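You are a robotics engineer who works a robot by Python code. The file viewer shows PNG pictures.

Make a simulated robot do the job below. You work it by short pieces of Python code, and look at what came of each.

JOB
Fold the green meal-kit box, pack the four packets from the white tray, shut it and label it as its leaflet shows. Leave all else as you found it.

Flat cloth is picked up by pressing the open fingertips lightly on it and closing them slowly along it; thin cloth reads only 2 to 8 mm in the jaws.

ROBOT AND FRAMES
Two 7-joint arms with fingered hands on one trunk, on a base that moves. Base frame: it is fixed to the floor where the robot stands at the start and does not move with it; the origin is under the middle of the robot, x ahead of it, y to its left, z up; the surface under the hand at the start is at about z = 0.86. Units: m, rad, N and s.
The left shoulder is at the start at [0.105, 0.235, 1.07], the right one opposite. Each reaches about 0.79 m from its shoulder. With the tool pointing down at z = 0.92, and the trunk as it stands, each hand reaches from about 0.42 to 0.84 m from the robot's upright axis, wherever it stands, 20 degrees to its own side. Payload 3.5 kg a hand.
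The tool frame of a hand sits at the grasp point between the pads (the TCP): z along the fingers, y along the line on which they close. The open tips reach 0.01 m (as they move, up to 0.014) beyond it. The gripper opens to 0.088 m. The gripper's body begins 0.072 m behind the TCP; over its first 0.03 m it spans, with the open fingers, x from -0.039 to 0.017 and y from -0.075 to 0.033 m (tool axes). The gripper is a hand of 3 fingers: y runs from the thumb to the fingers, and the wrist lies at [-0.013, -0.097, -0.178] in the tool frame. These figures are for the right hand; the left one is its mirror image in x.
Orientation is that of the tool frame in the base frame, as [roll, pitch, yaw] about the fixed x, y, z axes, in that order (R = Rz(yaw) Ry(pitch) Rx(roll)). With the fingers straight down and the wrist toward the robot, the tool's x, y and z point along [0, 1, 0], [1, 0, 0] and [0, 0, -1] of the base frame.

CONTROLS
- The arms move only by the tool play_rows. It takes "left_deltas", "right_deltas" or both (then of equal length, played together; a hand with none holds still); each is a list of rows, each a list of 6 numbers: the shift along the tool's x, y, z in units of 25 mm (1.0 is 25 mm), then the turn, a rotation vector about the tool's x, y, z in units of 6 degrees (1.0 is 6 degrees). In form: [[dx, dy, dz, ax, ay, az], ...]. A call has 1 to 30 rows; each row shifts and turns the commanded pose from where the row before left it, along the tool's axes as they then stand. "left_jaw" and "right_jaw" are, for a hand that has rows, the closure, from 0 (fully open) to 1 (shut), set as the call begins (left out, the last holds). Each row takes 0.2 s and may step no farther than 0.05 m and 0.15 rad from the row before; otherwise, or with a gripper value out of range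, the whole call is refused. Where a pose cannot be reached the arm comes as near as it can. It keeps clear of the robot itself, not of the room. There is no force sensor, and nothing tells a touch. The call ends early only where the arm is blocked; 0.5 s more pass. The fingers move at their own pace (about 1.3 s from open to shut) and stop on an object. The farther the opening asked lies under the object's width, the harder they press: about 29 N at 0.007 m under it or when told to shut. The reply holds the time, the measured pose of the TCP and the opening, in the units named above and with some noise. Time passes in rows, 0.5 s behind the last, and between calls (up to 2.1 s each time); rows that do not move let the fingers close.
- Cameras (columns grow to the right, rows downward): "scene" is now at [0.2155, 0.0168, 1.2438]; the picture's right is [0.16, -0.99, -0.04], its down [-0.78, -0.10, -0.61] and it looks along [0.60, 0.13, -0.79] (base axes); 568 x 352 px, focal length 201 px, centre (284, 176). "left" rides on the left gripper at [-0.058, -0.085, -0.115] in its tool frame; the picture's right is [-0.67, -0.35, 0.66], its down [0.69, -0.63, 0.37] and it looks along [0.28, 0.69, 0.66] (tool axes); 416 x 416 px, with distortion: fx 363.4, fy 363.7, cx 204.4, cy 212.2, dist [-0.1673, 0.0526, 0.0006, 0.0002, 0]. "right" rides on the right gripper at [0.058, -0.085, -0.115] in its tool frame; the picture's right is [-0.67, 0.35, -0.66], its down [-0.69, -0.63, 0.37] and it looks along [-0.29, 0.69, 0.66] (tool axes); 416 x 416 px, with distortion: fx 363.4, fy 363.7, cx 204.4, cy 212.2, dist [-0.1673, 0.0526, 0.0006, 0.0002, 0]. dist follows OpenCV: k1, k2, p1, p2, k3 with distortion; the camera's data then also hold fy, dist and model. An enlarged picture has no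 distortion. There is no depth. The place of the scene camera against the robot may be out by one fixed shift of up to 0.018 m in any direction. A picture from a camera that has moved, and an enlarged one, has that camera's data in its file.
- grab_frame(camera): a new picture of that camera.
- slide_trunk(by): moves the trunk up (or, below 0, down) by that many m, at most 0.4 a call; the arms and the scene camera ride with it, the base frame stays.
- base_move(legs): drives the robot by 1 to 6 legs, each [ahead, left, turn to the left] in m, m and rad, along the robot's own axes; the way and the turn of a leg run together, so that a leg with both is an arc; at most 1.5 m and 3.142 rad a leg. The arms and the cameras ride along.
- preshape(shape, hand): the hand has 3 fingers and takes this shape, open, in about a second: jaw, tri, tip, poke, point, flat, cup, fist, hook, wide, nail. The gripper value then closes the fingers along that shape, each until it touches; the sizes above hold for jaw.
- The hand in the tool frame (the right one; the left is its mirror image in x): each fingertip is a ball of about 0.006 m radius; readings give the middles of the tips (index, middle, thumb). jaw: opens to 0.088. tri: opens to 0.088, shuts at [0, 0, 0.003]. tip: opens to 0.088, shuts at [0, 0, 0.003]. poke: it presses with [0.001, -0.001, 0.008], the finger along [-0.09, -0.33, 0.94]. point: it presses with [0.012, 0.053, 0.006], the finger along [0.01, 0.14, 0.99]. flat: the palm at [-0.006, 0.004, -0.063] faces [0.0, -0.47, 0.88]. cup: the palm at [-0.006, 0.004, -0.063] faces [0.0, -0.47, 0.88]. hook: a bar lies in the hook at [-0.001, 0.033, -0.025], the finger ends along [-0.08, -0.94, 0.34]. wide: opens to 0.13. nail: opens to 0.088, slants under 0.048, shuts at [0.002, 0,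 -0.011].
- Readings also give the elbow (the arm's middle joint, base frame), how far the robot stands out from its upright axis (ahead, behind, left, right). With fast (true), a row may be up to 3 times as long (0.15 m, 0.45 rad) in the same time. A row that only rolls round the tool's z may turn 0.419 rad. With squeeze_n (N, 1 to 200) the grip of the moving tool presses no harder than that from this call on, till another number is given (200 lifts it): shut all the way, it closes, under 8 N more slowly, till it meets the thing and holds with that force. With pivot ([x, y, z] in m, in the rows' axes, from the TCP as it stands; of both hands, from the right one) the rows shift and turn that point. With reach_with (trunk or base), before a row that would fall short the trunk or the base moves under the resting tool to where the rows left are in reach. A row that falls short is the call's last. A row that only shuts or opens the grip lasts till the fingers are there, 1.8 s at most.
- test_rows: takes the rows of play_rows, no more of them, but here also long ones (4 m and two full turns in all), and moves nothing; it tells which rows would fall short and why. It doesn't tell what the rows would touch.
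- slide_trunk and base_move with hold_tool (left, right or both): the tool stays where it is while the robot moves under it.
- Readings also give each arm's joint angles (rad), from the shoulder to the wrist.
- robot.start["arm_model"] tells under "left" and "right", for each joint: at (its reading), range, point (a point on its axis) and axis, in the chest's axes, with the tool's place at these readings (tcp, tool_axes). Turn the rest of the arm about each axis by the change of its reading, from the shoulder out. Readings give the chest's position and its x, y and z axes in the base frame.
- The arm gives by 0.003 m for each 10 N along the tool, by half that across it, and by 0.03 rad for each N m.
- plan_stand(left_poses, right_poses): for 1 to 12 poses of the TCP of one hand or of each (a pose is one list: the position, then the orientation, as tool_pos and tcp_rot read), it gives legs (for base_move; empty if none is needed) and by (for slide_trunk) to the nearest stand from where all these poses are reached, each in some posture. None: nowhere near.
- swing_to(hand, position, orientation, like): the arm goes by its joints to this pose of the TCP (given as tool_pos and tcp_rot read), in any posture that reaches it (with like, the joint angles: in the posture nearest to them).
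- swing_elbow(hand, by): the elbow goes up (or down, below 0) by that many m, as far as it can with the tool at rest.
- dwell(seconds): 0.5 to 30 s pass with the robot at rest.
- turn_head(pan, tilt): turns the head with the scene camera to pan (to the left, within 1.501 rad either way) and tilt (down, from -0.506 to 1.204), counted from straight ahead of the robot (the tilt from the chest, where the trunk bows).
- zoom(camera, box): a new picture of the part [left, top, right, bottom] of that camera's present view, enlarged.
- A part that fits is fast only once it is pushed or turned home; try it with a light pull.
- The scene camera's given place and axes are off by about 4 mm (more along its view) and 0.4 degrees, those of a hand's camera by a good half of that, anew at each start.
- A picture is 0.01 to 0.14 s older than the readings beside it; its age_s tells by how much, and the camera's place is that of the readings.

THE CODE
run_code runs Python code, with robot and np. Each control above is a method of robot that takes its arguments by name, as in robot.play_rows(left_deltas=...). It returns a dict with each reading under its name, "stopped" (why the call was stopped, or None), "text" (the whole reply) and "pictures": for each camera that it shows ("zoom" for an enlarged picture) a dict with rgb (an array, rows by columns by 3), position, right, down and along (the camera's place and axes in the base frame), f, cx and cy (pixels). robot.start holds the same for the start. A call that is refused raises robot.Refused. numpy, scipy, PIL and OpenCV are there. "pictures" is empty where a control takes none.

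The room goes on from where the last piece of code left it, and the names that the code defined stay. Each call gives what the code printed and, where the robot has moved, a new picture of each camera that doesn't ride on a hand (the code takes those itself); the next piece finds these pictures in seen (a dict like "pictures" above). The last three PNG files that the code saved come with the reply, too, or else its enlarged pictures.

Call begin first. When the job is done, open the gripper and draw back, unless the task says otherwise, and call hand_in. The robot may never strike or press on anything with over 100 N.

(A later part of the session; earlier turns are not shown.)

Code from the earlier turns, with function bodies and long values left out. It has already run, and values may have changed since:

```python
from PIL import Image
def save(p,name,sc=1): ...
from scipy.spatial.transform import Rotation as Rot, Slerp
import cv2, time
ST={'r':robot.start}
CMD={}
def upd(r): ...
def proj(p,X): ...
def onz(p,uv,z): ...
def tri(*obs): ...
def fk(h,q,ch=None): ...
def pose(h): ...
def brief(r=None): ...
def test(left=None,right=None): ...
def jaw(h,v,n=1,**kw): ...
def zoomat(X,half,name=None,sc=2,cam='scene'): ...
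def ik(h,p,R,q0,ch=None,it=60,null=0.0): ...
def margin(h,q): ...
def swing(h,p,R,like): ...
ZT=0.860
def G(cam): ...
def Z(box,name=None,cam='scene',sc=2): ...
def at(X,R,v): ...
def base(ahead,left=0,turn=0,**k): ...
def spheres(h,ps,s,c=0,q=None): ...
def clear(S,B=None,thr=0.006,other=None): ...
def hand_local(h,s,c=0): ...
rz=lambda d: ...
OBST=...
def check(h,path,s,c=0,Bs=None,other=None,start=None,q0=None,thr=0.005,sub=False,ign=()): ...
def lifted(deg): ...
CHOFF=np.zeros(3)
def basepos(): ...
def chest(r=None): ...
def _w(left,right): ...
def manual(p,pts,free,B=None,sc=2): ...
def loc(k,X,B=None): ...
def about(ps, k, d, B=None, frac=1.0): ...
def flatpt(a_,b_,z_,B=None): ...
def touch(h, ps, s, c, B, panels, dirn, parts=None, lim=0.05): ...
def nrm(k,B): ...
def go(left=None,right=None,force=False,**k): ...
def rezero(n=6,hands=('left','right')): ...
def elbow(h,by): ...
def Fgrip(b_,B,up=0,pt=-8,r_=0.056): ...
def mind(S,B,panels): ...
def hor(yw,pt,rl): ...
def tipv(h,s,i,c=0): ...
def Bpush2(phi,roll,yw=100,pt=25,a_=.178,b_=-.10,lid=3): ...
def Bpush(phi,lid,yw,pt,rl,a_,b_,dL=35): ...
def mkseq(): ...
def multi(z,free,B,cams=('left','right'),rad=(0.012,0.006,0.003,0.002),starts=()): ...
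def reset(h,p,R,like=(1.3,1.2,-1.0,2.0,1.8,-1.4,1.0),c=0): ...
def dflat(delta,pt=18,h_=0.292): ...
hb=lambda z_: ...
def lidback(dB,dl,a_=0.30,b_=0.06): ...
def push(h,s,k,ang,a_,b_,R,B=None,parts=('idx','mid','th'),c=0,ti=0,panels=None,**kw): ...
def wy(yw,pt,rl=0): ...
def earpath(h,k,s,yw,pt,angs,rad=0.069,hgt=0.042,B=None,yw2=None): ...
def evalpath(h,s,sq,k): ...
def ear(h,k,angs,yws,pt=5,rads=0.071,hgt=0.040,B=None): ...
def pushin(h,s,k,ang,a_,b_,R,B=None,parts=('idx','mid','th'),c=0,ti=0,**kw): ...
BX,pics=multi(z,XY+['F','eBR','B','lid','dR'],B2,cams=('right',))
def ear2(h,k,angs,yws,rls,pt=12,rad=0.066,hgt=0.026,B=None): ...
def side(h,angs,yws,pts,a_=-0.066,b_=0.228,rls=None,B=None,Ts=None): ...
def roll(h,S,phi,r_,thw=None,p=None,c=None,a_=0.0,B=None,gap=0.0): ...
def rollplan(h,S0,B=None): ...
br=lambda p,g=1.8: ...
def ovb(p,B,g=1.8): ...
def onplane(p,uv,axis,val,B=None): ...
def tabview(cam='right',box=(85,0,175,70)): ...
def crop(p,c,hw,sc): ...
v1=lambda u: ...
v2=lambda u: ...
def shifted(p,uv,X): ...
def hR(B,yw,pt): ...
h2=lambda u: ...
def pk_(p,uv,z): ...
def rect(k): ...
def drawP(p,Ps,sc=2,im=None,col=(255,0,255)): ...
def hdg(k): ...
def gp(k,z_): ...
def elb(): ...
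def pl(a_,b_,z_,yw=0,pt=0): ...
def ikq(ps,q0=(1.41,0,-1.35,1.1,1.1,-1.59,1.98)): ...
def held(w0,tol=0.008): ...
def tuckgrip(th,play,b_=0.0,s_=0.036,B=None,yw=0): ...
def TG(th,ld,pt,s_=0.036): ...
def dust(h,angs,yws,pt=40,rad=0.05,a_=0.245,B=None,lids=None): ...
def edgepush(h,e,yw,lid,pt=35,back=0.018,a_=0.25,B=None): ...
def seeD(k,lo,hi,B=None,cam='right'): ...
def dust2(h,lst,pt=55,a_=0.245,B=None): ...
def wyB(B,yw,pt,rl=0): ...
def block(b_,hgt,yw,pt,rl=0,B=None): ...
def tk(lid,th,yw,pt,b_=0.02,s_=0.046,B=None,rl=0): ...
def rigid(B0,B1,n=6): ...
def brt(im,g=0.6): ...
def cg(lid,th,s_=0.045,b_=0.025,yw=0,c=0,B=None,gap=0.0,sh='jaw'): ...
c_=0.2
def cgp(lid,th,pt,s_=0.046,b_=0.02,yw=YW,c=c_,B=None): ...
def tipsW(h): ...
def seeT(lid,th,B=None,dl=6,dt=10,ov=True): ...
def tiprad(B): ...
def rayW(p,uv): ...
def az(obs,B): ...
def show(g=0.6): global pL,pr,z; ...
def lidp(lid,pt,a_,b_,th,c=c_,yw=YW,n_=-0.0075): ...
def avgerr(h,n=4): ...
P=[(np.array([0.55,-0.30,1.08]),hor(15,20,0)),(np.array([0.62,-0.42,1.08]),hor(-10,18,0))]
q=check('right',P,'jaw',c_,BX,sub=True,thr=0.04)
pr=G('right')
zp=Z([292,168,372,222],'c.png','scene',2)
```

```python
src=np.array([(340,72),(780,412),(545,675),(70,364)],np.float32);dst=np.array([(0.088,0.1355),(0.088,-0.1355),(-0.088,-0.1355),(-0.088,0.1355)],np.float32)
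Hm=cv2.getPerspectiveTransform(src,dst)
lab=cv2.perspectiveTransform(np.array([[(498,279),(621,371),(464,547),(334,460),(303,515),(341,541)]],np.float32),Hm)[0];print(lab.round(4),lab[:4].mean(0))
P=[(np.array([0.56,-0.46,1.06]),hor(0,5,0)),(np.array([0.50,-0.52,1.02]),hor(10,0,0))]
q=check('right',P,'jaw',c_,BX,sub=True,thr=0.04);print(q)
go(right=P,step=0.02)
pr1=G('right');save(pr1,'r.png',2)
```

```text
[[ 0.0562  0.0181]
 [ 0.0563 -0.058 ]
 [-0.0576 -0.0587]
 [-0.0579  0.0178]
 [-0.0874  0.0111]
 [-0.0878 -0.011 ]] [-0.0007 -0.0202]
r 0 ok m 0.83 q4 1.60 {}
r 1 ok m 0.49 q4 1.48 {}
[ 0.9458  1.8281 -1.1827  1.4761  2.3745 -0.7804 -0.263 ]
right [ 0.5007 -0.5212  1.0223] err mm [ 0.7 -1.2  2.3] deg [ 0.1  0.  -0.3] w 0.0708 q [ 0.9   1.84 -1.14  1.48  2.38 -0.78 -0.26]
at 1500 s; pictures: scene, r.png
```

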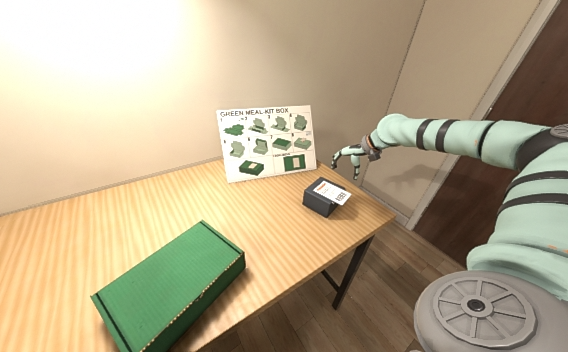

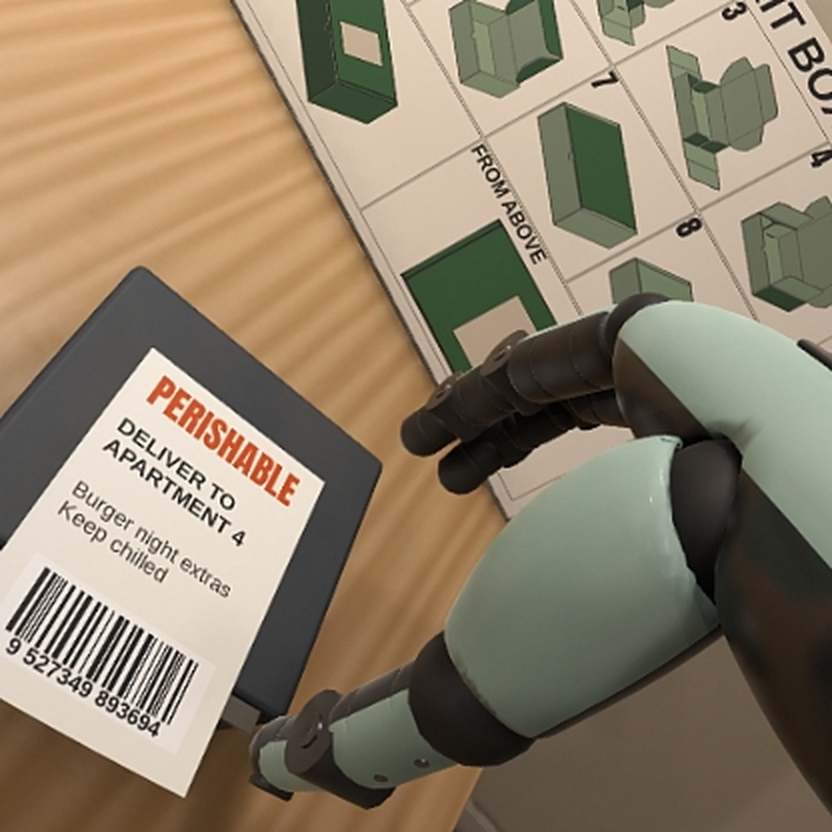

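```python
o1={'fl':(330,291),'fr':(466,170),'nr':(825,341),'nl':(700,484)};o2={'fl':(152,348),'fr':(324,484),'nr':(186,797)}
LC={}
for k in o2: LC[k],r_=tri((zp,np.array(o1[k])/2),(pr1,np.array(o2[k])/2));print(k,LC[k],r_)
zl=np.mean([LC[k][2] for k in LC]);LC['nl']=onz(zp,np.array(o1['nl'])/2,LC['nr'][2]);print(LC['nl'])
print(np.linalg.norm(LC['fl']-LC['fr']),np.linalg.norm(LC['fr']-LC['nr']),np.linalg.norm(LC['nl']-LC['nr']),np.linalg.norm(LC['nl']-LC['fl']))
d=(LC['fr']-LC['nr'])+(LC['fl']-LC['nl']);print('yaw',np.degrees(np.arctan2(d[1],d[0])))
for nm,uv in (('bar near-left',(594,462)),('bar near-right',(760,285)),('top near-left',(548,468)),('top far-left',(212,290))): print(nm,onz(zp,np.array(uv)/2,zl-0.001))
print('foot',onz(zp,np.array((502,658))/2,ZT),onz(zp,np.array((184,476))/2,ZT))
print(ST['r']['stands out'],ST['r']['trunk travel left (down, up)'])
```

```text
fl [ 0.5534 -0.4418  0.938 ] [0.0, 0.0]
fr [ 0.5757 -0.5148  0.9371] [0.0001, 0.0001]
nr [ 0.467  -0.5475  0.9374] [0.0003, 0.0003]
[ 0.4456 -0.4747  0.9374]
0.07630899784658264 0.11348261657758958 0.07590627365595862 0.11268625135424219
yaw 16.841483392689657
bar near-left [ 0.4664 -0.4576  0.9365]
bar near-right [ 0.4935 -0.5515  0.9365]
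top near-left [ 0.4711 -0.4455  0.9365]
top far-left [ 0.5719 -0.4148  0.9365]
foot [ 0.4731 -0.4496  0.86  ] [ 0.5757 -0.418   0.86  ]
[0.524, 0.261, 0.599, 0.643] [-0.273, 0.181]
at 1500 s; pictures: none, as the robot has not moved
```

```python
LY=16.84;lx=np.array([np.cos(np.radians(LY)),np.sin(np.radians(LY)),0]);ly=np.array([-lx[1],lx[0],0])
LN=(LC['nl']+LC['nr'])/2;LN[2]=0.9372
print(OBST['printer'],OBST['label'])
Rl_=Rot.from_euler('z',LY,degrees=True).as_matrix()
pc=LN+lx*(0.033+0.054);pc[2]=0.898
OBST['printer']=(pc,Rl_,np.array([0.054,0.058,0.038])-0.004);OBST['bar']=(LN+lx*0.029-[0,0,0.003],Rl_,np.array([0.0005,0.046,0.0001]));OBST.pop('label')
def pick(yw,pt,d=0.011,lat=0): return at(LN+lx*d+ly*lat,hor(LY+yw,pt,0),[-0.001,-0.0005,0.003])
seeds=[np.array(s) for s in ((0.1,0.4,0,2.0,1.3,-0.6,-0.6),(-0.3,0.5,0.2,1.9,0.2,-1.0,0.2),(0.3,0.6,-0.6,1.8,0.2,-1.3,1.0),(0,0.3,0,1.6,0,-1.0,0))]
def best(h,ps,seeds=seeds):
    o=[]
    for s in seeds:
        q,e,_=ik(h,*ps,s,it=120,null=0.05)
        if e<0.001: o.append((margin(h,q),q))
    return max(o,key=lambda t:t[0]) if o else (None,None)
for off in ((-0.10,-0.25,0),(-0.10,-0.25,-0.12),(-0.15,-0.3,-0.12),(-0.10,-0.12,-0.12),(-0.10,0,-0.12)):
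    CHOFF[:]=off
    for yw,pt in ((0,75),(0,82),(25,80)):
        ps=pick(yw,pt);m,q=best('right',ps)
        print(off,yw,pt,None if m is None else (round(m,2),q.round(2),clear(spheres('right',ps,'jaw',0.65,q),BX,0.02)))
CHOFF[:]=0
```

```text
(array([ 0.53 , -0.487,  0.895]), array([[ 0.9537, -0.3007,  0.    ],
       [ 0.3007,  0.9537,  0.    ],
       [ 0.    ,  0.    ,  1.    ]]), array([0.078, 0.056, 0.04 ])) (array([ 0.465, -0.508,  0.93 ]), array([[ 0.9537, -0.3007,  0.    ],
       [ 0.3007,  0.9537,  0.    ],
       [ 0.    ,  0.    ,  1.    ]]), array([0.06 , 0.05 , 0.012]))
(-0.1, -0.25, 0) 0 75 (np.float64(0.91), array([ 0.07,  0.62, -0.21,  1.6 ,  0.3 ,  0.58,  0.01]), {'disc:table': 20, 'idx3:bar': 16, 'mid3:bar': 16, 'th3:bar': 20})
(-0.1, -0.25, 0) 0 82 (np.float64(1.02), array([ 0.12,  0.64, -0.3 ,  1.5 ,  0.33,  0.84, -0.13]), {'cam:table': 15, 'disc:table': 2, 'forearm:table': 11, 'mount:table': 17, 'wrist:table': 5, 'th3:printer': 20, 'idx3:bar': 18, 'mid3:bar': 18, 'th3:bar': 18})
(-0.1, -0.25, 0) 25 80 (np.float64(1.18), array([ 0.45,  0.98, -0.85,  1.22,  0.3 ,  1.32,  0.08]), {'cam:table': 11, 'disc:table': 5, 'forearm:table': -28, 'mount:table': 11, 'wrist:table': -22, 'idx3:bar': 19, 'mid3:bar': 16, 'th3:bar': 18})
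(-0.1, -0.25, -0.12) 0 75 (np.float64(0.57), array([ 0.07,  0.68, -0.03,  1.94,  0.62,  0.15,  0.01]), {'disc:table': 20, 'idx3:bar': 16, 'mid3:bar': 16, 'th3:bar': 20})
(-0.1, -0.25, -0.12) 0 82 (np.float64(0.65), array([ 0.08,  0.65, -0.06,  1.87,  0.48,  0.36,  0.01]), {'cam:table': 15, 'disc:table': 2, 'forearm:table': 11, 'mount:table': 17, 'wrist:table': 5, 'th3:printer': 20, 'idx3:bar': 18, 'mid3:bar': 18, 'th3:bar': 18})
(-0.1, -0.25, -0.12) 25 80 (np.float64(0.92), array([ 0.21,  0.85, -0.12,  1.59, -0.2 ,  0.8 ,  0.79]), {'cam:table': 11, 'disc:table': 5, 'forearm:table': -28, 'mount:table': 11, 'wrist:table': -22, 'idx3:bar': 19, 'mid3:bar': 16, 'th3:bar': 18})
(-0.15, -0.3, -0.12) 0 75 (np.float64(0.69), array([ 0.26,  0.29,  0.1 ,  1.82,  1.77, -0.25, -1.26]), {'disc:table': 20, 'idx3:bar': 16, 'mid3:bar': 16, 'th3:bar': 20})
(-0.15, -0.3, -0.12) 0 82 (np.float64(0.77), array([ 0.26,  0.5 , -0.12,  1.74,  0.39,  0.29,  0.  ]), {'cam:table': 15, 'disc:table': 2, 'forearm:table': 11, 'mount:table': 17, 'wrist:table': 5, 'th3:printer': 20, 'idx3:bar': 18, 'mid3:bar': 18, 'th3:bar': 18})
(-0.15, -0.3, -0.12) 25 80 (np.float64(1.03), array([ 0.4 ,  0.76, -0.23,  1.49, -0.21,  0.72,  0.77]), {'cam:table': 11, 'disc:table': 5, 'forearm:table': -28, 'mount:table': 11, 'wrist:table': -22, 'idx3:bar': 19, 'mid3:bar': 16, 'th3:bar': 18})
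(-0.1, -0.12, -0.12) 0 75 (np.float64(0.86), array([ 0.03,  1.16, -0.16,  1.66,  0.73,  0.65,  0.09]), {'disc:table': 20, 'idx3:bar': 16, 'mid3:bar': 16, 'th3:bar': 20})
(-0.1, -0.12, -0.12) 0 82 (np.float64(0.93), array([ 0.06,  1.04, -0.13,  1.58,  0.56,  0.77,  0.11]), {'cam:table': 15, 'disc:table': 2, 'forearm:table': 11, 'mount:table': 17, 'wrist:table': 5, 'th3:printer': 20, 'idx3:bar': 18, 'mid3:bar': 18, 'th3:bar': 18})
(-0.1, -0.12, -0.12) 25 80 (np.float64(1.15), array([ 0.42,  1.27, -0.65,  1.19,  0.25,  1.38,  0.43]), {'cam:table': 11, 'disc:table': 5, 'forearm:table': -28, 'mount:table': 11, 'wrist:table': -22, 'idx3:bar': 19, 'mid3:bar': 16, 'th3:bar': 18})
(-0.1, 0, -0.12) 0 75 (np.float64(1.17), array([ 0.21,  1.36, -0.46,  1.2 ,  0.59,  1.09,  0.31]), {'disc:table': 20, 'idx3:bar': 16, 'mid3:bar': 16, 'th3:bar': 20})
(-0.1, 0, -0.12) 0 82 (np.float64(1.09), array([ 0.23,  1.26, -0.43,  1.12,  0.51,  1.21,  0.27]), {'cam:table': 15, 'disc:table': 2, 'forearm:table': 11, 'mount:table': 17, 'wrist:table': 5, 'th3:printer': 20, 'idx3:bar': 18, 'mid3:bar': 18, 'th3:bar': 18})
(-0.1, 0, -0.12) 25 80 None
at 1500 s; pictures: none, as the robot has not moved
```

```python
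go(right=(np.array([0.52,-0.42,1.06]),hor(15,20,0)),step=0.025)
base(-0.10,-0.12)
upd(robot.turn_head(pan=-0.35,tilt=0.6))
brief()
pk=pick(0,77);pre=(pk[0]-lx*0.06,pk[1])
m,qp=best('right',pre);print(m,qp)
P=[(pre[0]+[0.0,0,0.10],hor(LY,50,0)),(pre[0]+[0,0,0.05],pk[1]),pre]
q=check('right',P,'jaw',0.62,BX,sub=True,thr=0.03);print(q)
check('right',[pk],'jaw',0.62,BX,sub=True,thr=0.03,q0=q,start=pre)
print(test(None,P+[pk]))
```

```text
right [ 0.5205 -0.4194  1.0617] err mm [0.5 0.6 1.7] deg [-0.2  0.4 -0.1] w 0.0708 q [ 0.86  1.96 -1.1   1.87  2.33 -0.24 -0.41]
base at [-0.0644 -0.0778] 0.0 None
t 1505.6 stopped None
  left [0.3619 0.2125 1.0508] y [ 0.51 -0.75  0.42] z [ 0.24 -0.35 -0.91] w 0.0 point q [ 0.1   1.26  0.12  2.04  2.22 -1.03 -0.39]
  right [ 0.4199 -0.5375  1.0608] y [0.91 0.24 0.34] z [ 0.33  0.09 -0.94] w 0.0708 jaw q [ 0.86  1.96 -1.11  1.88  2.34 -0.23 -0.43]
1.1113872657602857 [-0.0398  1.0269 -0.3219  1.4019  0.428   1.1056  0.0121]
r 0 IKERR 0.163 m 0.00 q4 1.93 {}
r 1 IKERR 0.379 m 0.00 q4 1.87 {}
r 2 IKERR 0.435 m 0.00 q4 1.84 {}
[ 2.9671  2.5656 -2.5656  1.8364  2.8623 -0.6966 -2.3156]
r 0 IKERR 0.425 m 0.00 q4 1.74 {'cam:table': 23, 'disc:table': 14, 'mount:table': 29, 'wrist:table': 18, 'idx3:printer': 24, 'mid3:printer': 24, 'th3:printer': 22, 'idx2:bar': 26, 'idx3:bar': 18, 'mid2:bar': 29, 'mid3:bar': 18, 'th3:bar': 20}
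right hand would fall short: row 1, 2, 3, 4, 5, 6 (row 1: joint 5 at its end (1 is at the shoulder); short by 0.009 m and 0.175 rad; another posture of the arm reaches the last pose; with reach_with the robot looks for a place from which the rows are in reach)
right fingertips at the last pose, as now bent (base frame): [[0.437, -0.427, 0.978], [0.437, -0.441, 0.978], [0.418, -0.433, 0.897]]
at 1506 s; pictures: scene
```

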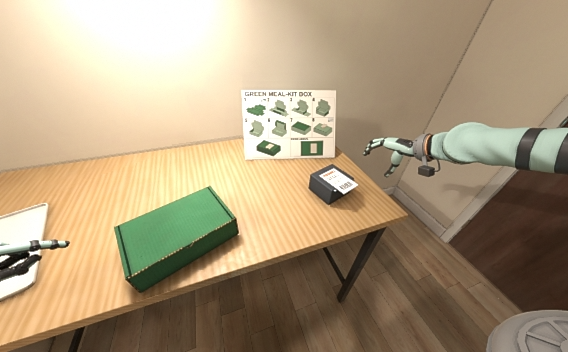

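```python
hi=(pre[0]+[0,0,0.12],hor(LY,72,0))
m,qh=best('right',hi,[qp]);print(m,qh)
q=check('right',[pre,pk],'jaw',0.62,BX,sub=True,thr=0.018,q0=qh,start=hi);print(q)
reset('right',hi[0],hi[1],like=qh,c=0.2)
jaw('right',0.62)
print(test(None,[pre,pk]))
```

```text
0.7271080488633372 [-0.2568  1.2909 -0.0255  1.7862  0.8086  0.7417  0.0461]
r 0 ok m 1.11 q4 1.40 {}
r 1 ok m 1.24 q4 1.27 {'disc:table': 14, 'wrist:table': 18, 'idx3:bar': 18, 'mid3:bar': 18}
[ 0.1578  0.9626 -0.4     1.2733  0.4236  1.0365  0.0474]
Traceback (most recent call last):
  File "code259", line 4, in <module>
    reset('right',hi[0],hi[1],like=qh,c=0.2)
    ~~~~~^^^^^^^^^^^^^^^^^^^^^^^^^^^^^^^^^^^
  File "code83", line 7, in reset
    swing(h,p,R,q)
    ~~~~~^^^^^^^^^
  File "code11", line 3, in swing
    r=upd(robot.swing_to(hand=h,position=[float(v) for v in toB(p)],orientation=[float(v) for v in (RW*R).as_euler('xyz')],like=[float(v) for v in like]))
          ~~~~~~~~~~~~~~^^^^^^^^^^^^^^^^^^^^^^^^^^^^^^^^^^^^^^^^^^^^^^^^^^^^^^^^^^^^^^^^^^^^^^^^^^^^^^^^^^^^^^^^^^^^^^^^^^^^^^^^^^^^^^^^^^^^^^^^^^^^^^^^^
Refused: it found no way there; nothing moved
at 1506 s; pictures: scene
```

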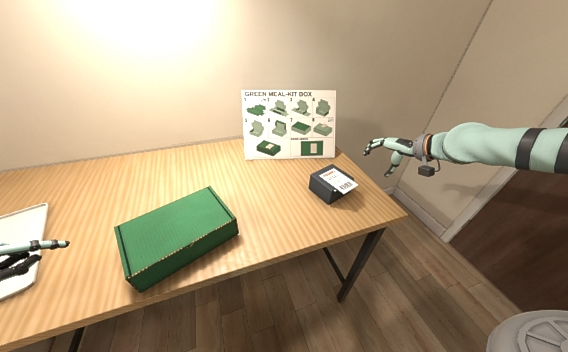

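```python
q0=np.array(ST['r']['right_joint angles'])
for t in np.linspace(0,1,9):
    qq=q0+(qh-q0)*t;tt,M,pts,_=fk('right',qq);print(round(t,2),qq.round(2),tt.round(3),'elbow',pts[3].round(2),clear(spheres('right',(tt,Rot.from_matrix(M)),'jaw',0.2,qq),BX,0.06))
```

```text
0.0 [ 0.86  1.96 -1.11  1.88  2.34 -0.23 -0.43] [ 0.417 -0.539  1.063] elbow [ 0.  -0.6  1.3] {}
0.12 [ 0.72  1.88 -0.97  1.86  2.15 -0.11 -0.37] [ 0.44  -0.523  1.052] elbow [ 0.02 -0.61  1.28] {}
0.25 [ 0.58  1.79 -0.84  1.85  1.96  0.01 -0.31] [ 0.457 -0.507  1.044] elbow [ 0.03 -0.61  1.26] {}
0.38 [ 0.44  1.71 -0.7   1.84  1.77  0.13 -0.25] [ 0.468 -0.493  1.041] elbow [ 0.03 -0.61  1.23] {}
0.5 [ 0.3   1.63 -0.57  1.83  1.58  0.25 -0.19] [ 0.472 -0.485  1.041] elbow [ 0.03 -0.62  1.2 ] {}
0.62 [ 0.16  1.54 -0.43  1.82  1.38  0.38 -0.13] [ 0.468 -0.484  1.044] elbow [ 0.02 -0.62  1.18] {}
0.75 [ 0.02  1.46 -0.3   1.81  1.19  0.5  -0.07] [ 0.456 -0.491  1.049] elbow [ 0.   -0.62  1.15] {}
0.88 [-0.12  1.37 -0.16  1.8   1.    0.62 -0.01] [ 0.435 -0.505  1.054] elbow [-0.02 -0.61  1.13] {}
1.0 [-0.26  1.29 -0.03  1.79  0.81  0.74  0.05] [ 0.406 -0.525  1.058] elbow [-0.05 -0.61  1.11] {}
at 1506 s; pictures: none, as the robot has not moved
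```

```python
for t in (0.4,0.7,1.0):
    qq=q0+(qh-q0)*t;tt,M,pts,_=fk('right',qq)
    try: swing('right',tt,Rot.from_matrix(M),qq)
    except robot.Refused as e: print(t,e);break
jaw('right',0.62)
print(test(None,[pre,pk]))
```

```text
right swing None err [0.2 1.6 0.4] [ 0.1  0.1 -0.3] [0.414, 1.716, -0.686, 1.859, 1.778, 0.176, -0.284]
right swing None err [1.5 1.3 0. ] [0.3 0.  0.3] [0.059, 1.487, -0.332, 1.815, 1.246, 0.449, -0.077]
right swing None err [-0.4 -1.2  0.4] [-0.2  0.1 -0.2] [-0.297, 1.335, -0.012, 1.81, 0.862, 0.773, 0.002]
right jaw 0.62 [[0.0051, 0.0217, 0.0027], [-0.0089, 0.022, 0.0036], [0.0003, -0.022, 0.0028]] 0.0323
every row is in reach
right fingertips at the last pose, as now bent (base frame): [[0.433, -0.426, 0.959], [0.433, -0.44, 0.959], [0.423, -0.431, 0.916]]
at 1511 s; pictures: scene
```

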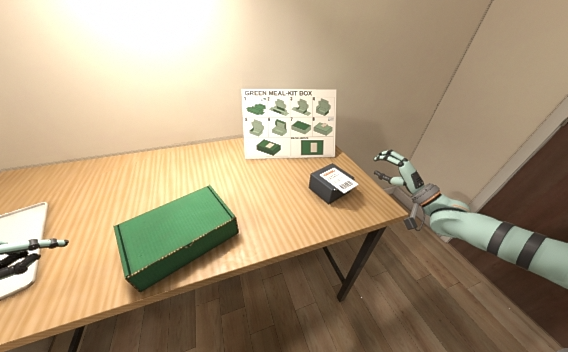

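```python
go(right=pre,step=0.015)
LP=np.array([LN+ly*0.038,LN-ly*0.038,LN-ly*0.038+lx*0.114,LN+ly*0.038+lx*0.114])
def ovl(p,P_,sc=2):
    im=cv2.resize(p['rgb'],None,fx=sc,fy=sc,interpolation=cv2.INTER_CUBIC)
    for V in P_:
        for i in range(len(V)):
            uv=proj(p,np.linspace(V[i],V[(i+1)%len(V)],10))*sc-0.5
            if np.abs(uv).max()<5000: cv2.polylines(im,[np.round(uv*8).astype(np.int32)],False,(255,0,0),1,cv2.LINE_AA,3)
    return im
zp2=zoomat(LN,40);pr2=G('right')
Image.fromarray(ovl(zp2,[LP])).save('z.png');Image.fromarray(ovl(pr2,[LP])).save('r.png')
```

```text
right [ 0.407  -0.5257  0.9396] err mm [ 0.6 -0.5  1.2] deg [0.1 0.2 0.2] w 0.0332 q [-0.05  1.05 -0.33  1.43  0.46  1.11 -0.  ]
at 1513 s; pictures: scene, z.png, r.png
```

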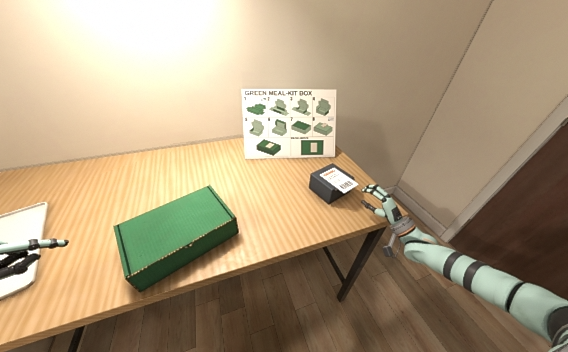

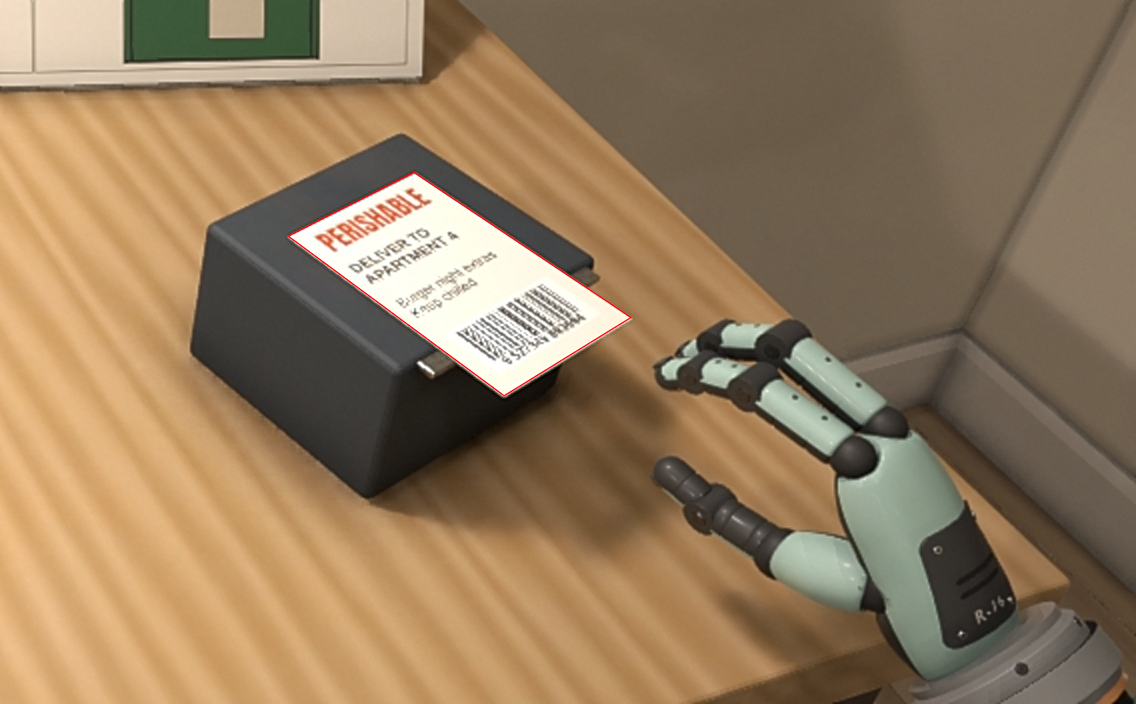

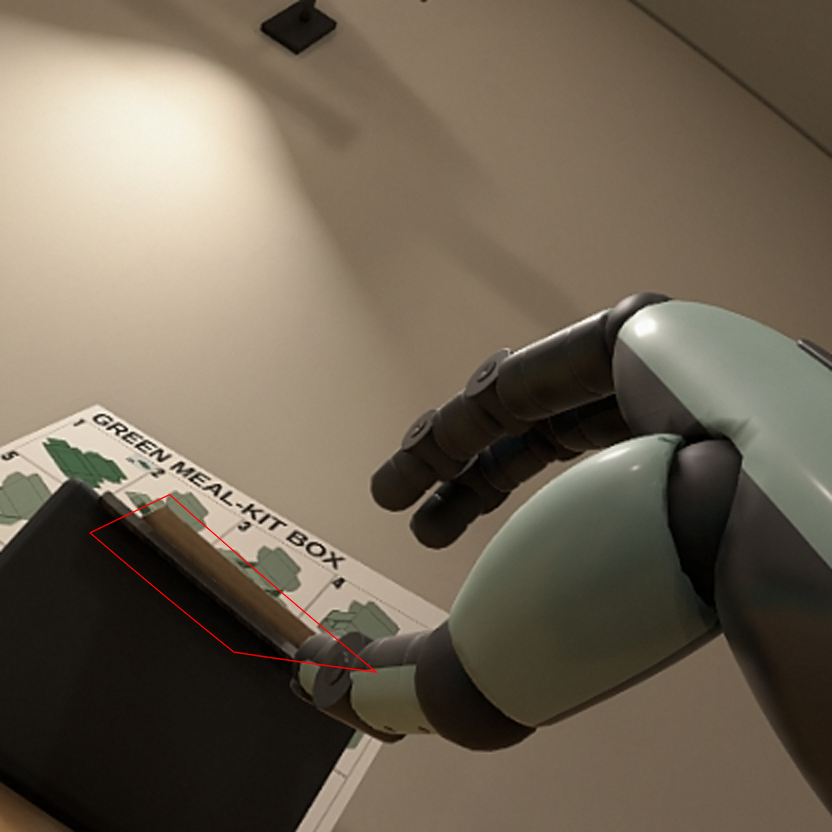

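```python
LN[2]=0.9365;pk=pick(0,77,d=0.0115)
go(right=[(pk[0]-lx*0.025,pk[1])],step=0.008)
jaw('right',0.75)
go(right=pk,step=0.005)
print(avgerr('right',2));print((tipsW('right')-LN)@np.array([lx,ly,[0,0,1]]).T)
zp2=zoomat(LN,30);pr2=G('right')
Image.fromarray(ovl(zp2,[LP])).save('z.png');Image.fromarray(ovl(pr2,[LP])).save('r.png')
```

```text
right [ 0.4396 -0.5151  0.9374] err mm [-0.8 -0.2 -0.3] deg [-0.1  0.5  0. ] w 0.0332 q [ 0.06  1.01 -0.37  1.36  0.45  1.06  0.02]
right jaw 0.75 [[0.0046, 0.0155, 0.0028], [-0.0092, 0.0172, 0.0033], [0.0008, -0.0144, 0.0019]] 0.0212
right [ 0.4632 -0.5078  0.9388] err mm [-1.1 -0.2  1.1] deg [-0.1  0.5  0.1] w 0.0215 q [ 0.14  0.98 -0.4   1.3   0.44  1.03  0.04]
[-1.1 -0.   1.2]
[[ 0.0141  0.006   0.0178]
 [ 0.0156 -0.0072  0.0173]
 [ 0.0055  0.0016 -0.0149]]
at 1519 s; pictures: scene, z.png, r.png
```

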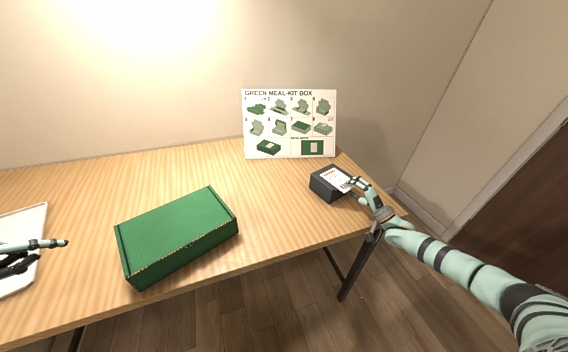

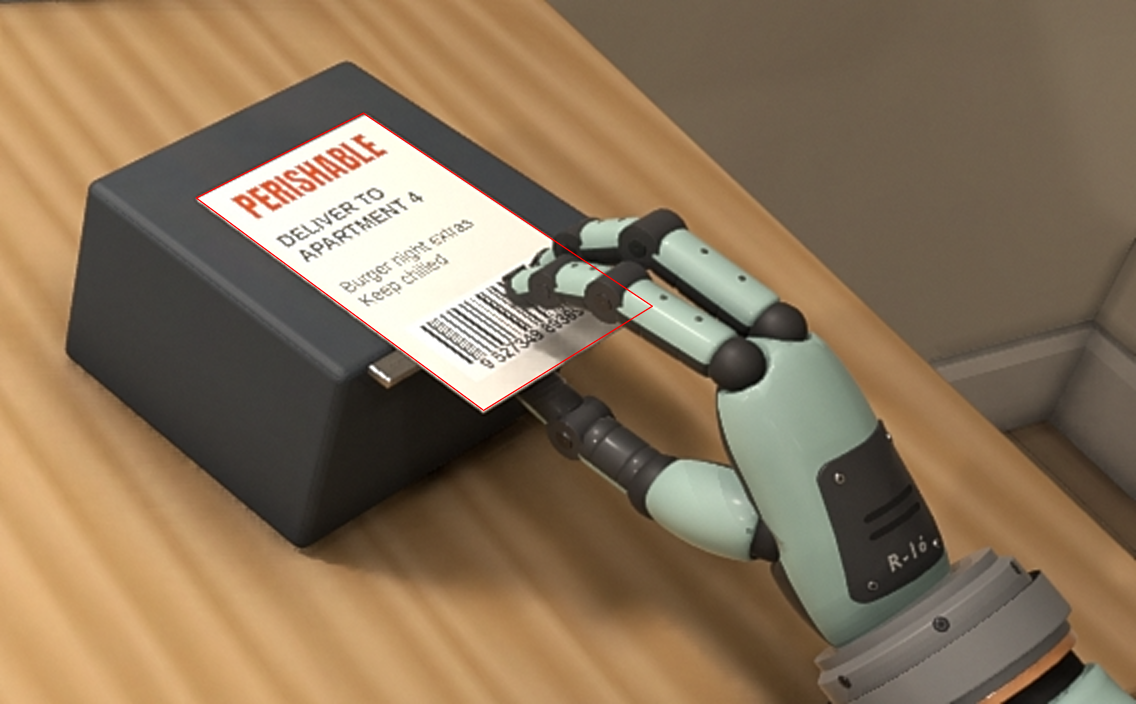

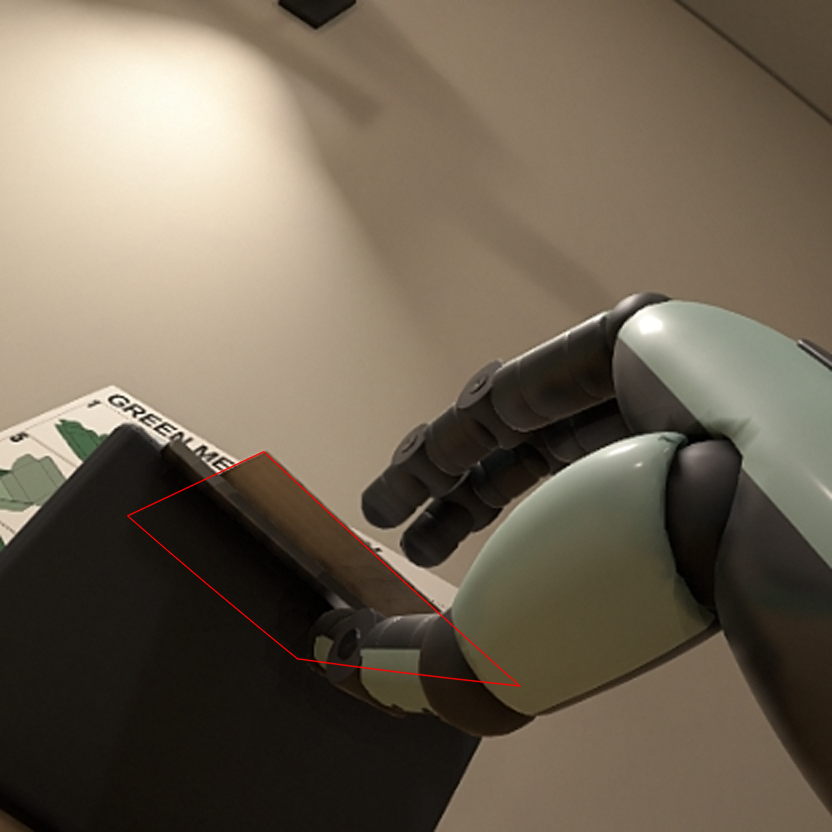

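```python
go(right=(CMD['right'][0]+lx*0.003-[0,0,0.001],CMD['right'][1]),step=0.003)
jaw('right',0.88,squeeze_n=7);jaw('right',1,squeeze_n=7)
upd(robot.dwell(seconds=0.8));print(ST['r']['right_width'],(tipsW('right')-LN)@np.array([lx,ly,[0,0,1]]).T)
zp2=zoomat(LN,30);pr2=G('right')
Image.fromarray(ovl(zp2,[LP])).save('z.png');Image.fromarray(ovl(pr2,[LP])).save('r.png')
```

```text
right [ 0.4667 -0.5074  0.9358] err mm [-0.5 -0.7 -0.9] deg [-0.1  0.5  0.1] w 0.0215 q [ 0.16  0.97 -0.4   1.29  0.44  1.03  0.04]
right jaw 0.88 [[0.0047, 0.01, 0.0032], [-0.0091, 0.0114, 0.0031], [-0.0004, -0.011, 0.0036]] 0.0095
right jaw 1 [[0.0048, 0.0037, 0.0036], [-0.0095, 0.0049, 0.0034], [0.0, -0.0075, 0.0019]] 0.0003
0.0 [[ 0.0144  0.0046  0.0045]
 [ 0.0149 -0.0087  0.0028]
 [ 0.0113  0.0002 -0.0055]]
at 1522 s; pictures: scene, z.png, r.png
```

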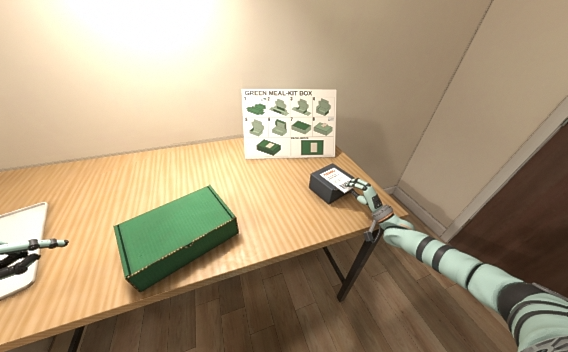

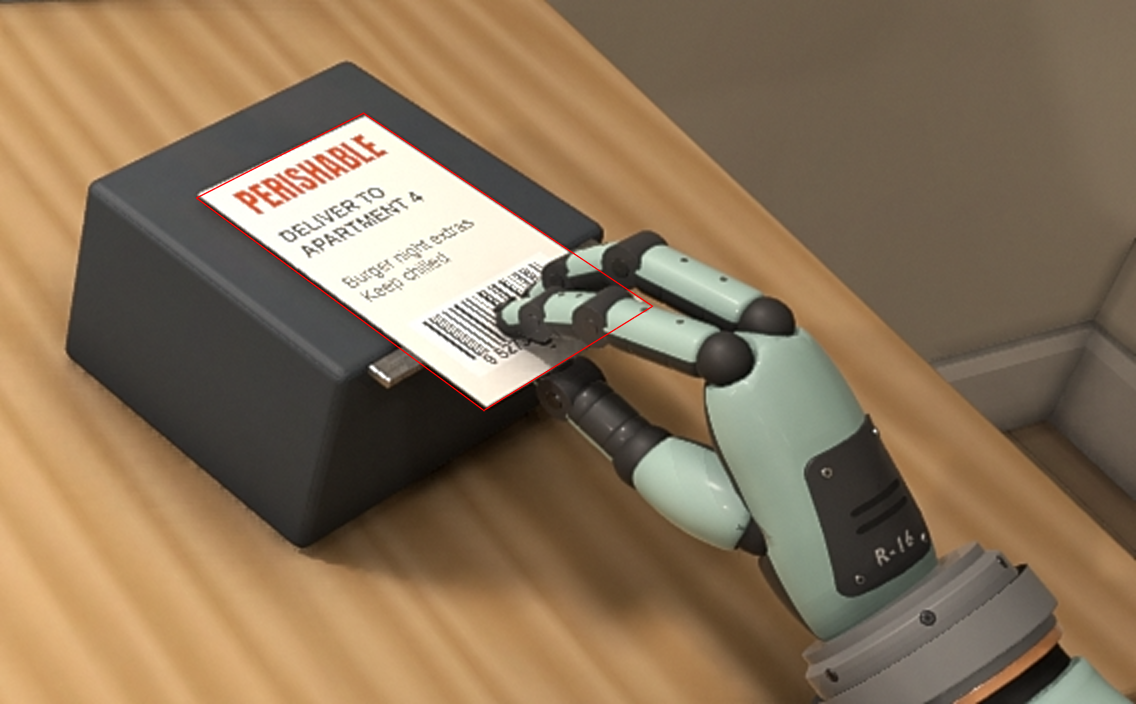

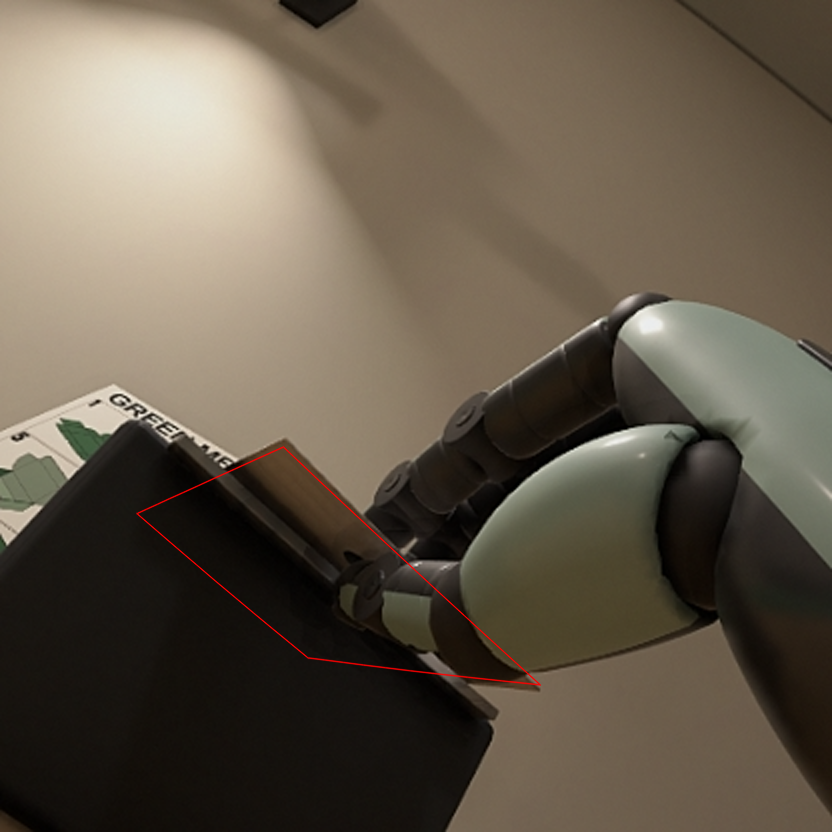

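```python
pg,Rg=pose('right');LT=Rg.inv().apply(LP-np.array([0,0,0.0005])-pg)   # label corners in the tool frame
def labW(): p,R=pose('right');return p+R.apply(LT)
p,R=CMD['right']
go(right=(p+[0,0,0.012]-lx*0.003,R),step=0.002)
zp2=zoomat(LN+lx*0.03,32);pr2=G('right')
Image.fromarray(ovl(zp2,[labW()])).save('z.png');Image.fromarray(ovl(pr2,[labW()])).save('r.png');print(ST['r']['right_fingertips'])
```

```text
right [ 0.464  -0.5072  0.9497] err mm [-0.3  0.4  1. ] deg [-0.2 -0.2 -0. ] w 0.0 q [ 0.13  0.99 -0.38  1.34  0.46  1.    0.04]
[[0.0038, 0.0055, 0.0023], [-0.0095, 0.0039, 0.0031], [-0.0006, -0.005, 0.0016]]
at 1524 s; pictures: scene, z.png, r.png
```

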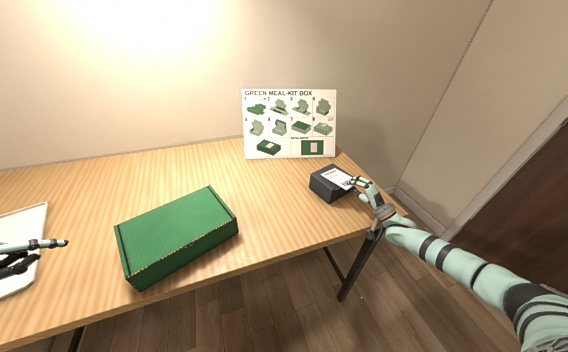

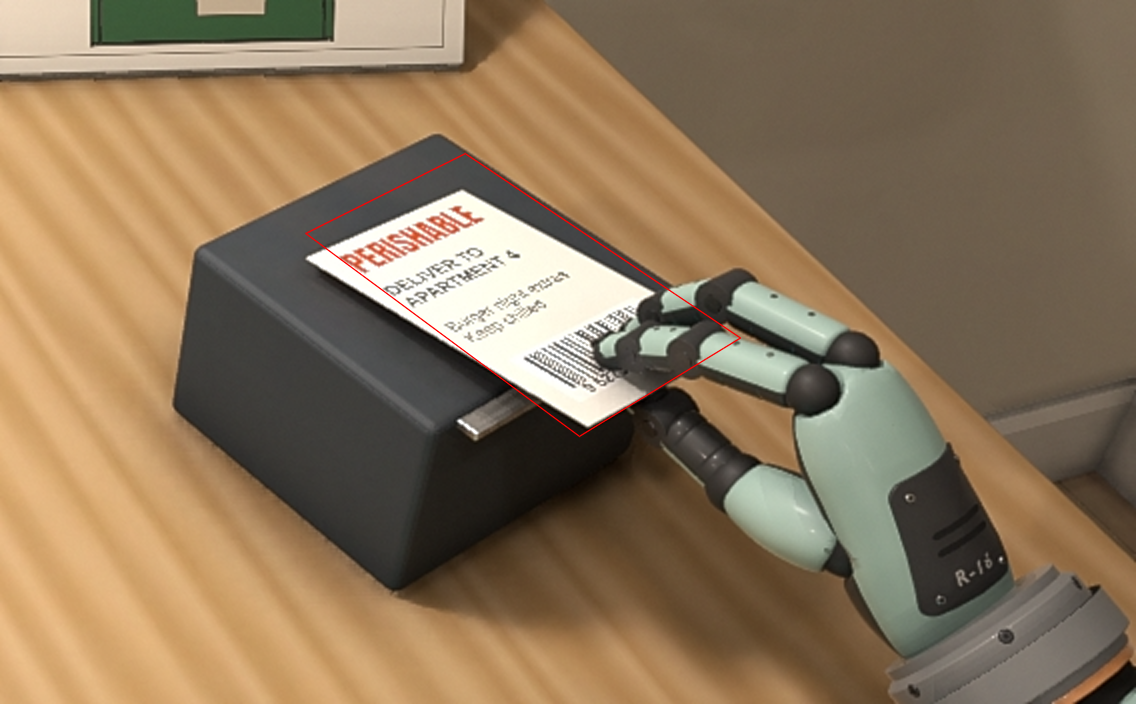

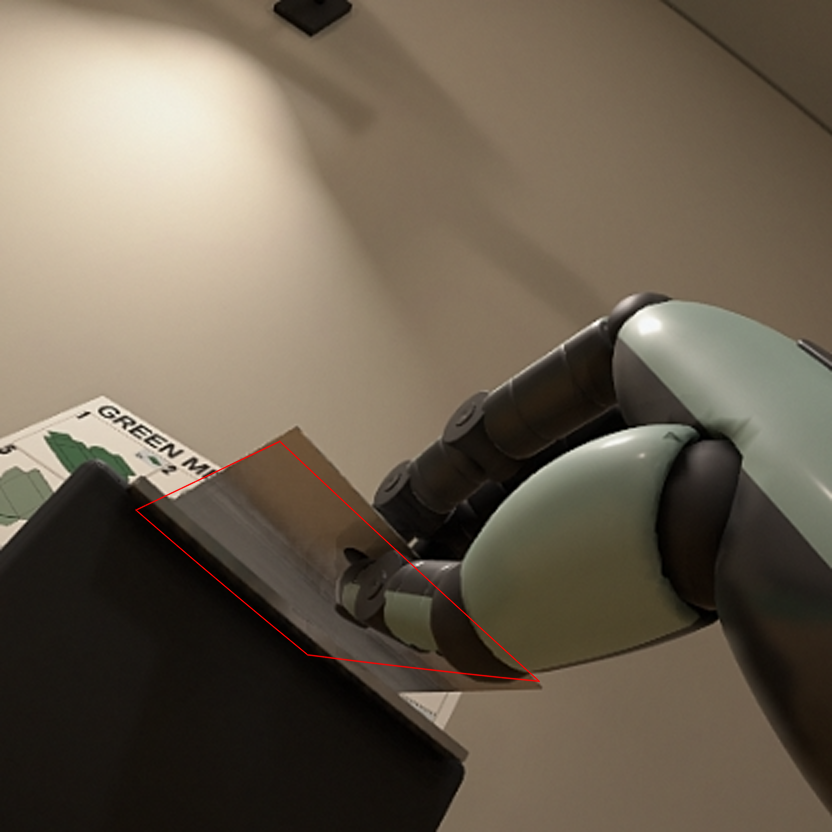

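```python
p,R=CMD['right']
go(right=(p+[0,0,0.022],R),step=0.003)
zp2=zoomat(LN+lx*0.03+[0,0,0.01],32);pr2=G('right')
Image.fromarray(ovl(zp2,[labW()])).save('z.png');Image.fromarray(ovl(pr2,[labW()])).save('r.png');print(ST['r']['right_fingertips'])
```

```text
right [ 0.4644 -0.5076  0.9705] err mm [ 0.  -0.  -0.2] deg [-0.2 -0.  -0. ] w 0.0 q [ 0.11  1.03 -0.34  1.41  0.51  0.94  0.04]
[[0.0038, 0.0055, 0.0023], [-0.0095, 0.0039, 0.0031], [0.0003, -0.0039, 0.0024]]
at 1526 s; pictures: scene, z.png, r.png
```

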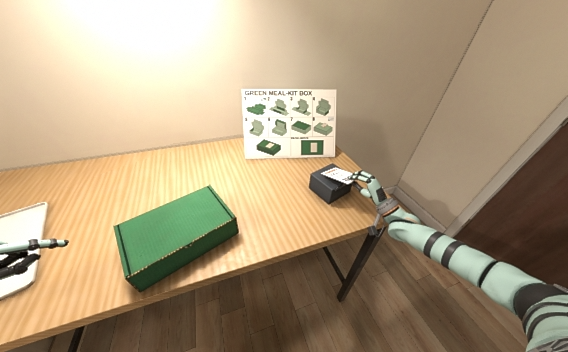

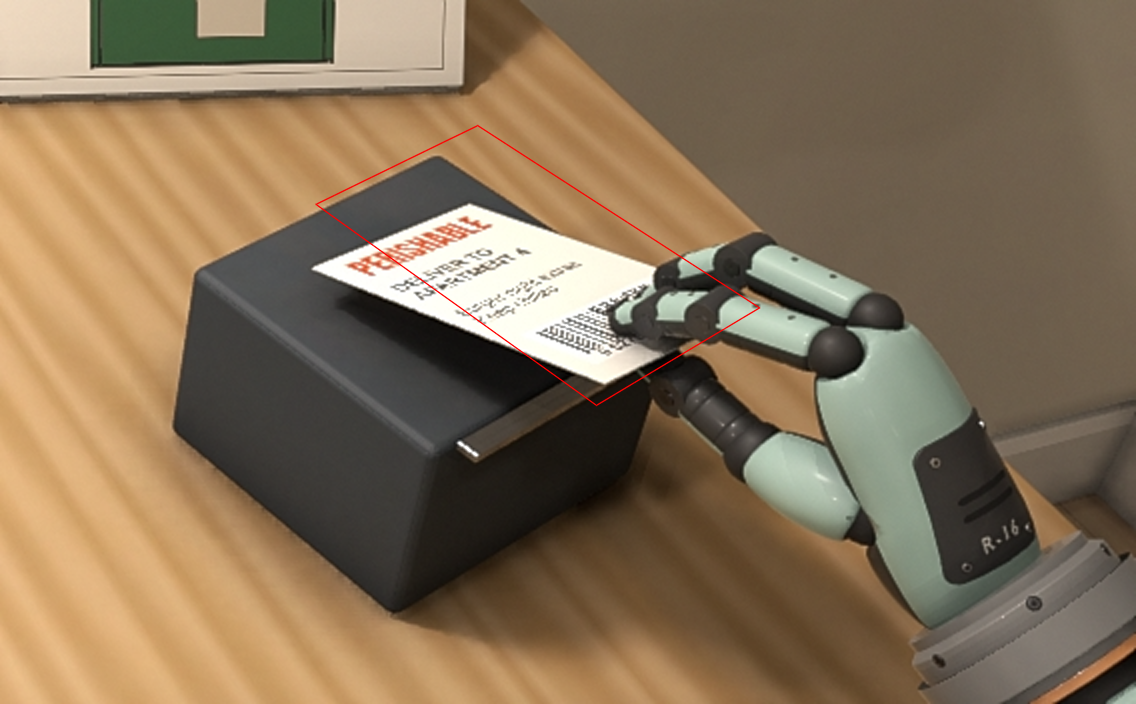

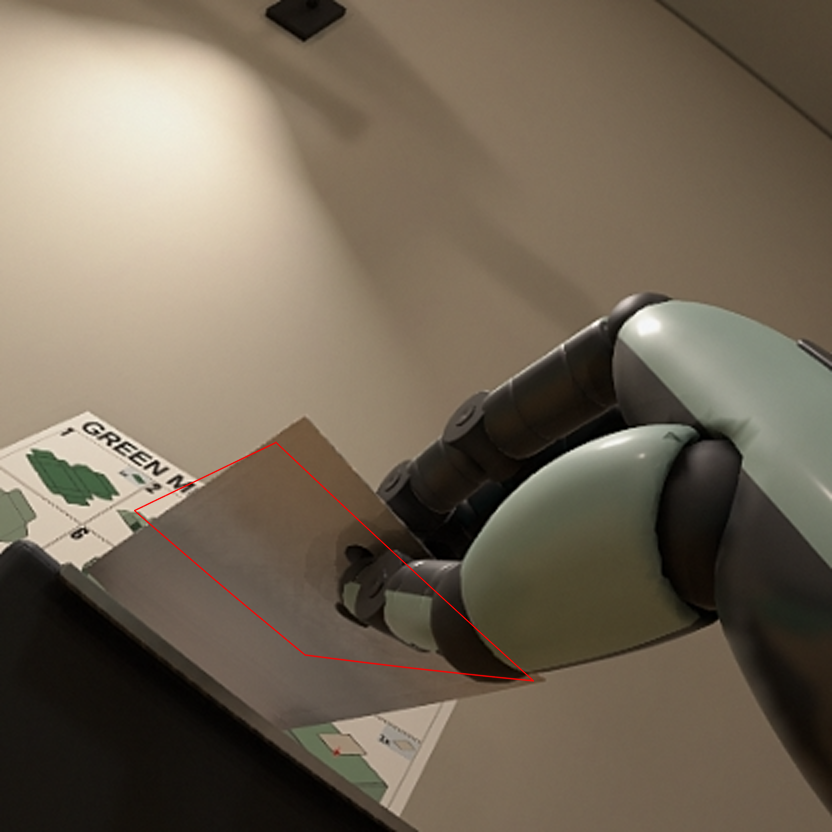

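```python
p,R=CMD['right']
go(right=(p+[0,0,0.02],R),step=0.003)
upd(robot.dwell(seconds=1.0))
zp2=zoomat(LN+lx*0.03+[0,0,0.025],32);pr2=G('right')
Image.fromarray(ovl(zp2,[labW()])).save('z.png');Image.fromarray(ovl(pr2,[labW()])).save('r.png');print(ST['r']['right_fingertips'])
```

```text
right [ 0.4645 -0.5075  0.9912] err mm [0.2 0.1 0.5] deg [-0.1 -0.   0.1] w 0.0 q [ 0.09  1.07 -0.32  1.48  0.58  0.9   0.03]
[[0.0052, 0.0054, 0.0029], [-0.01, 0.004, 0.0027], [-0.0008, -0.0045, 0.002]]
at 1529 s; pictures: scene, z.png, r.png
```

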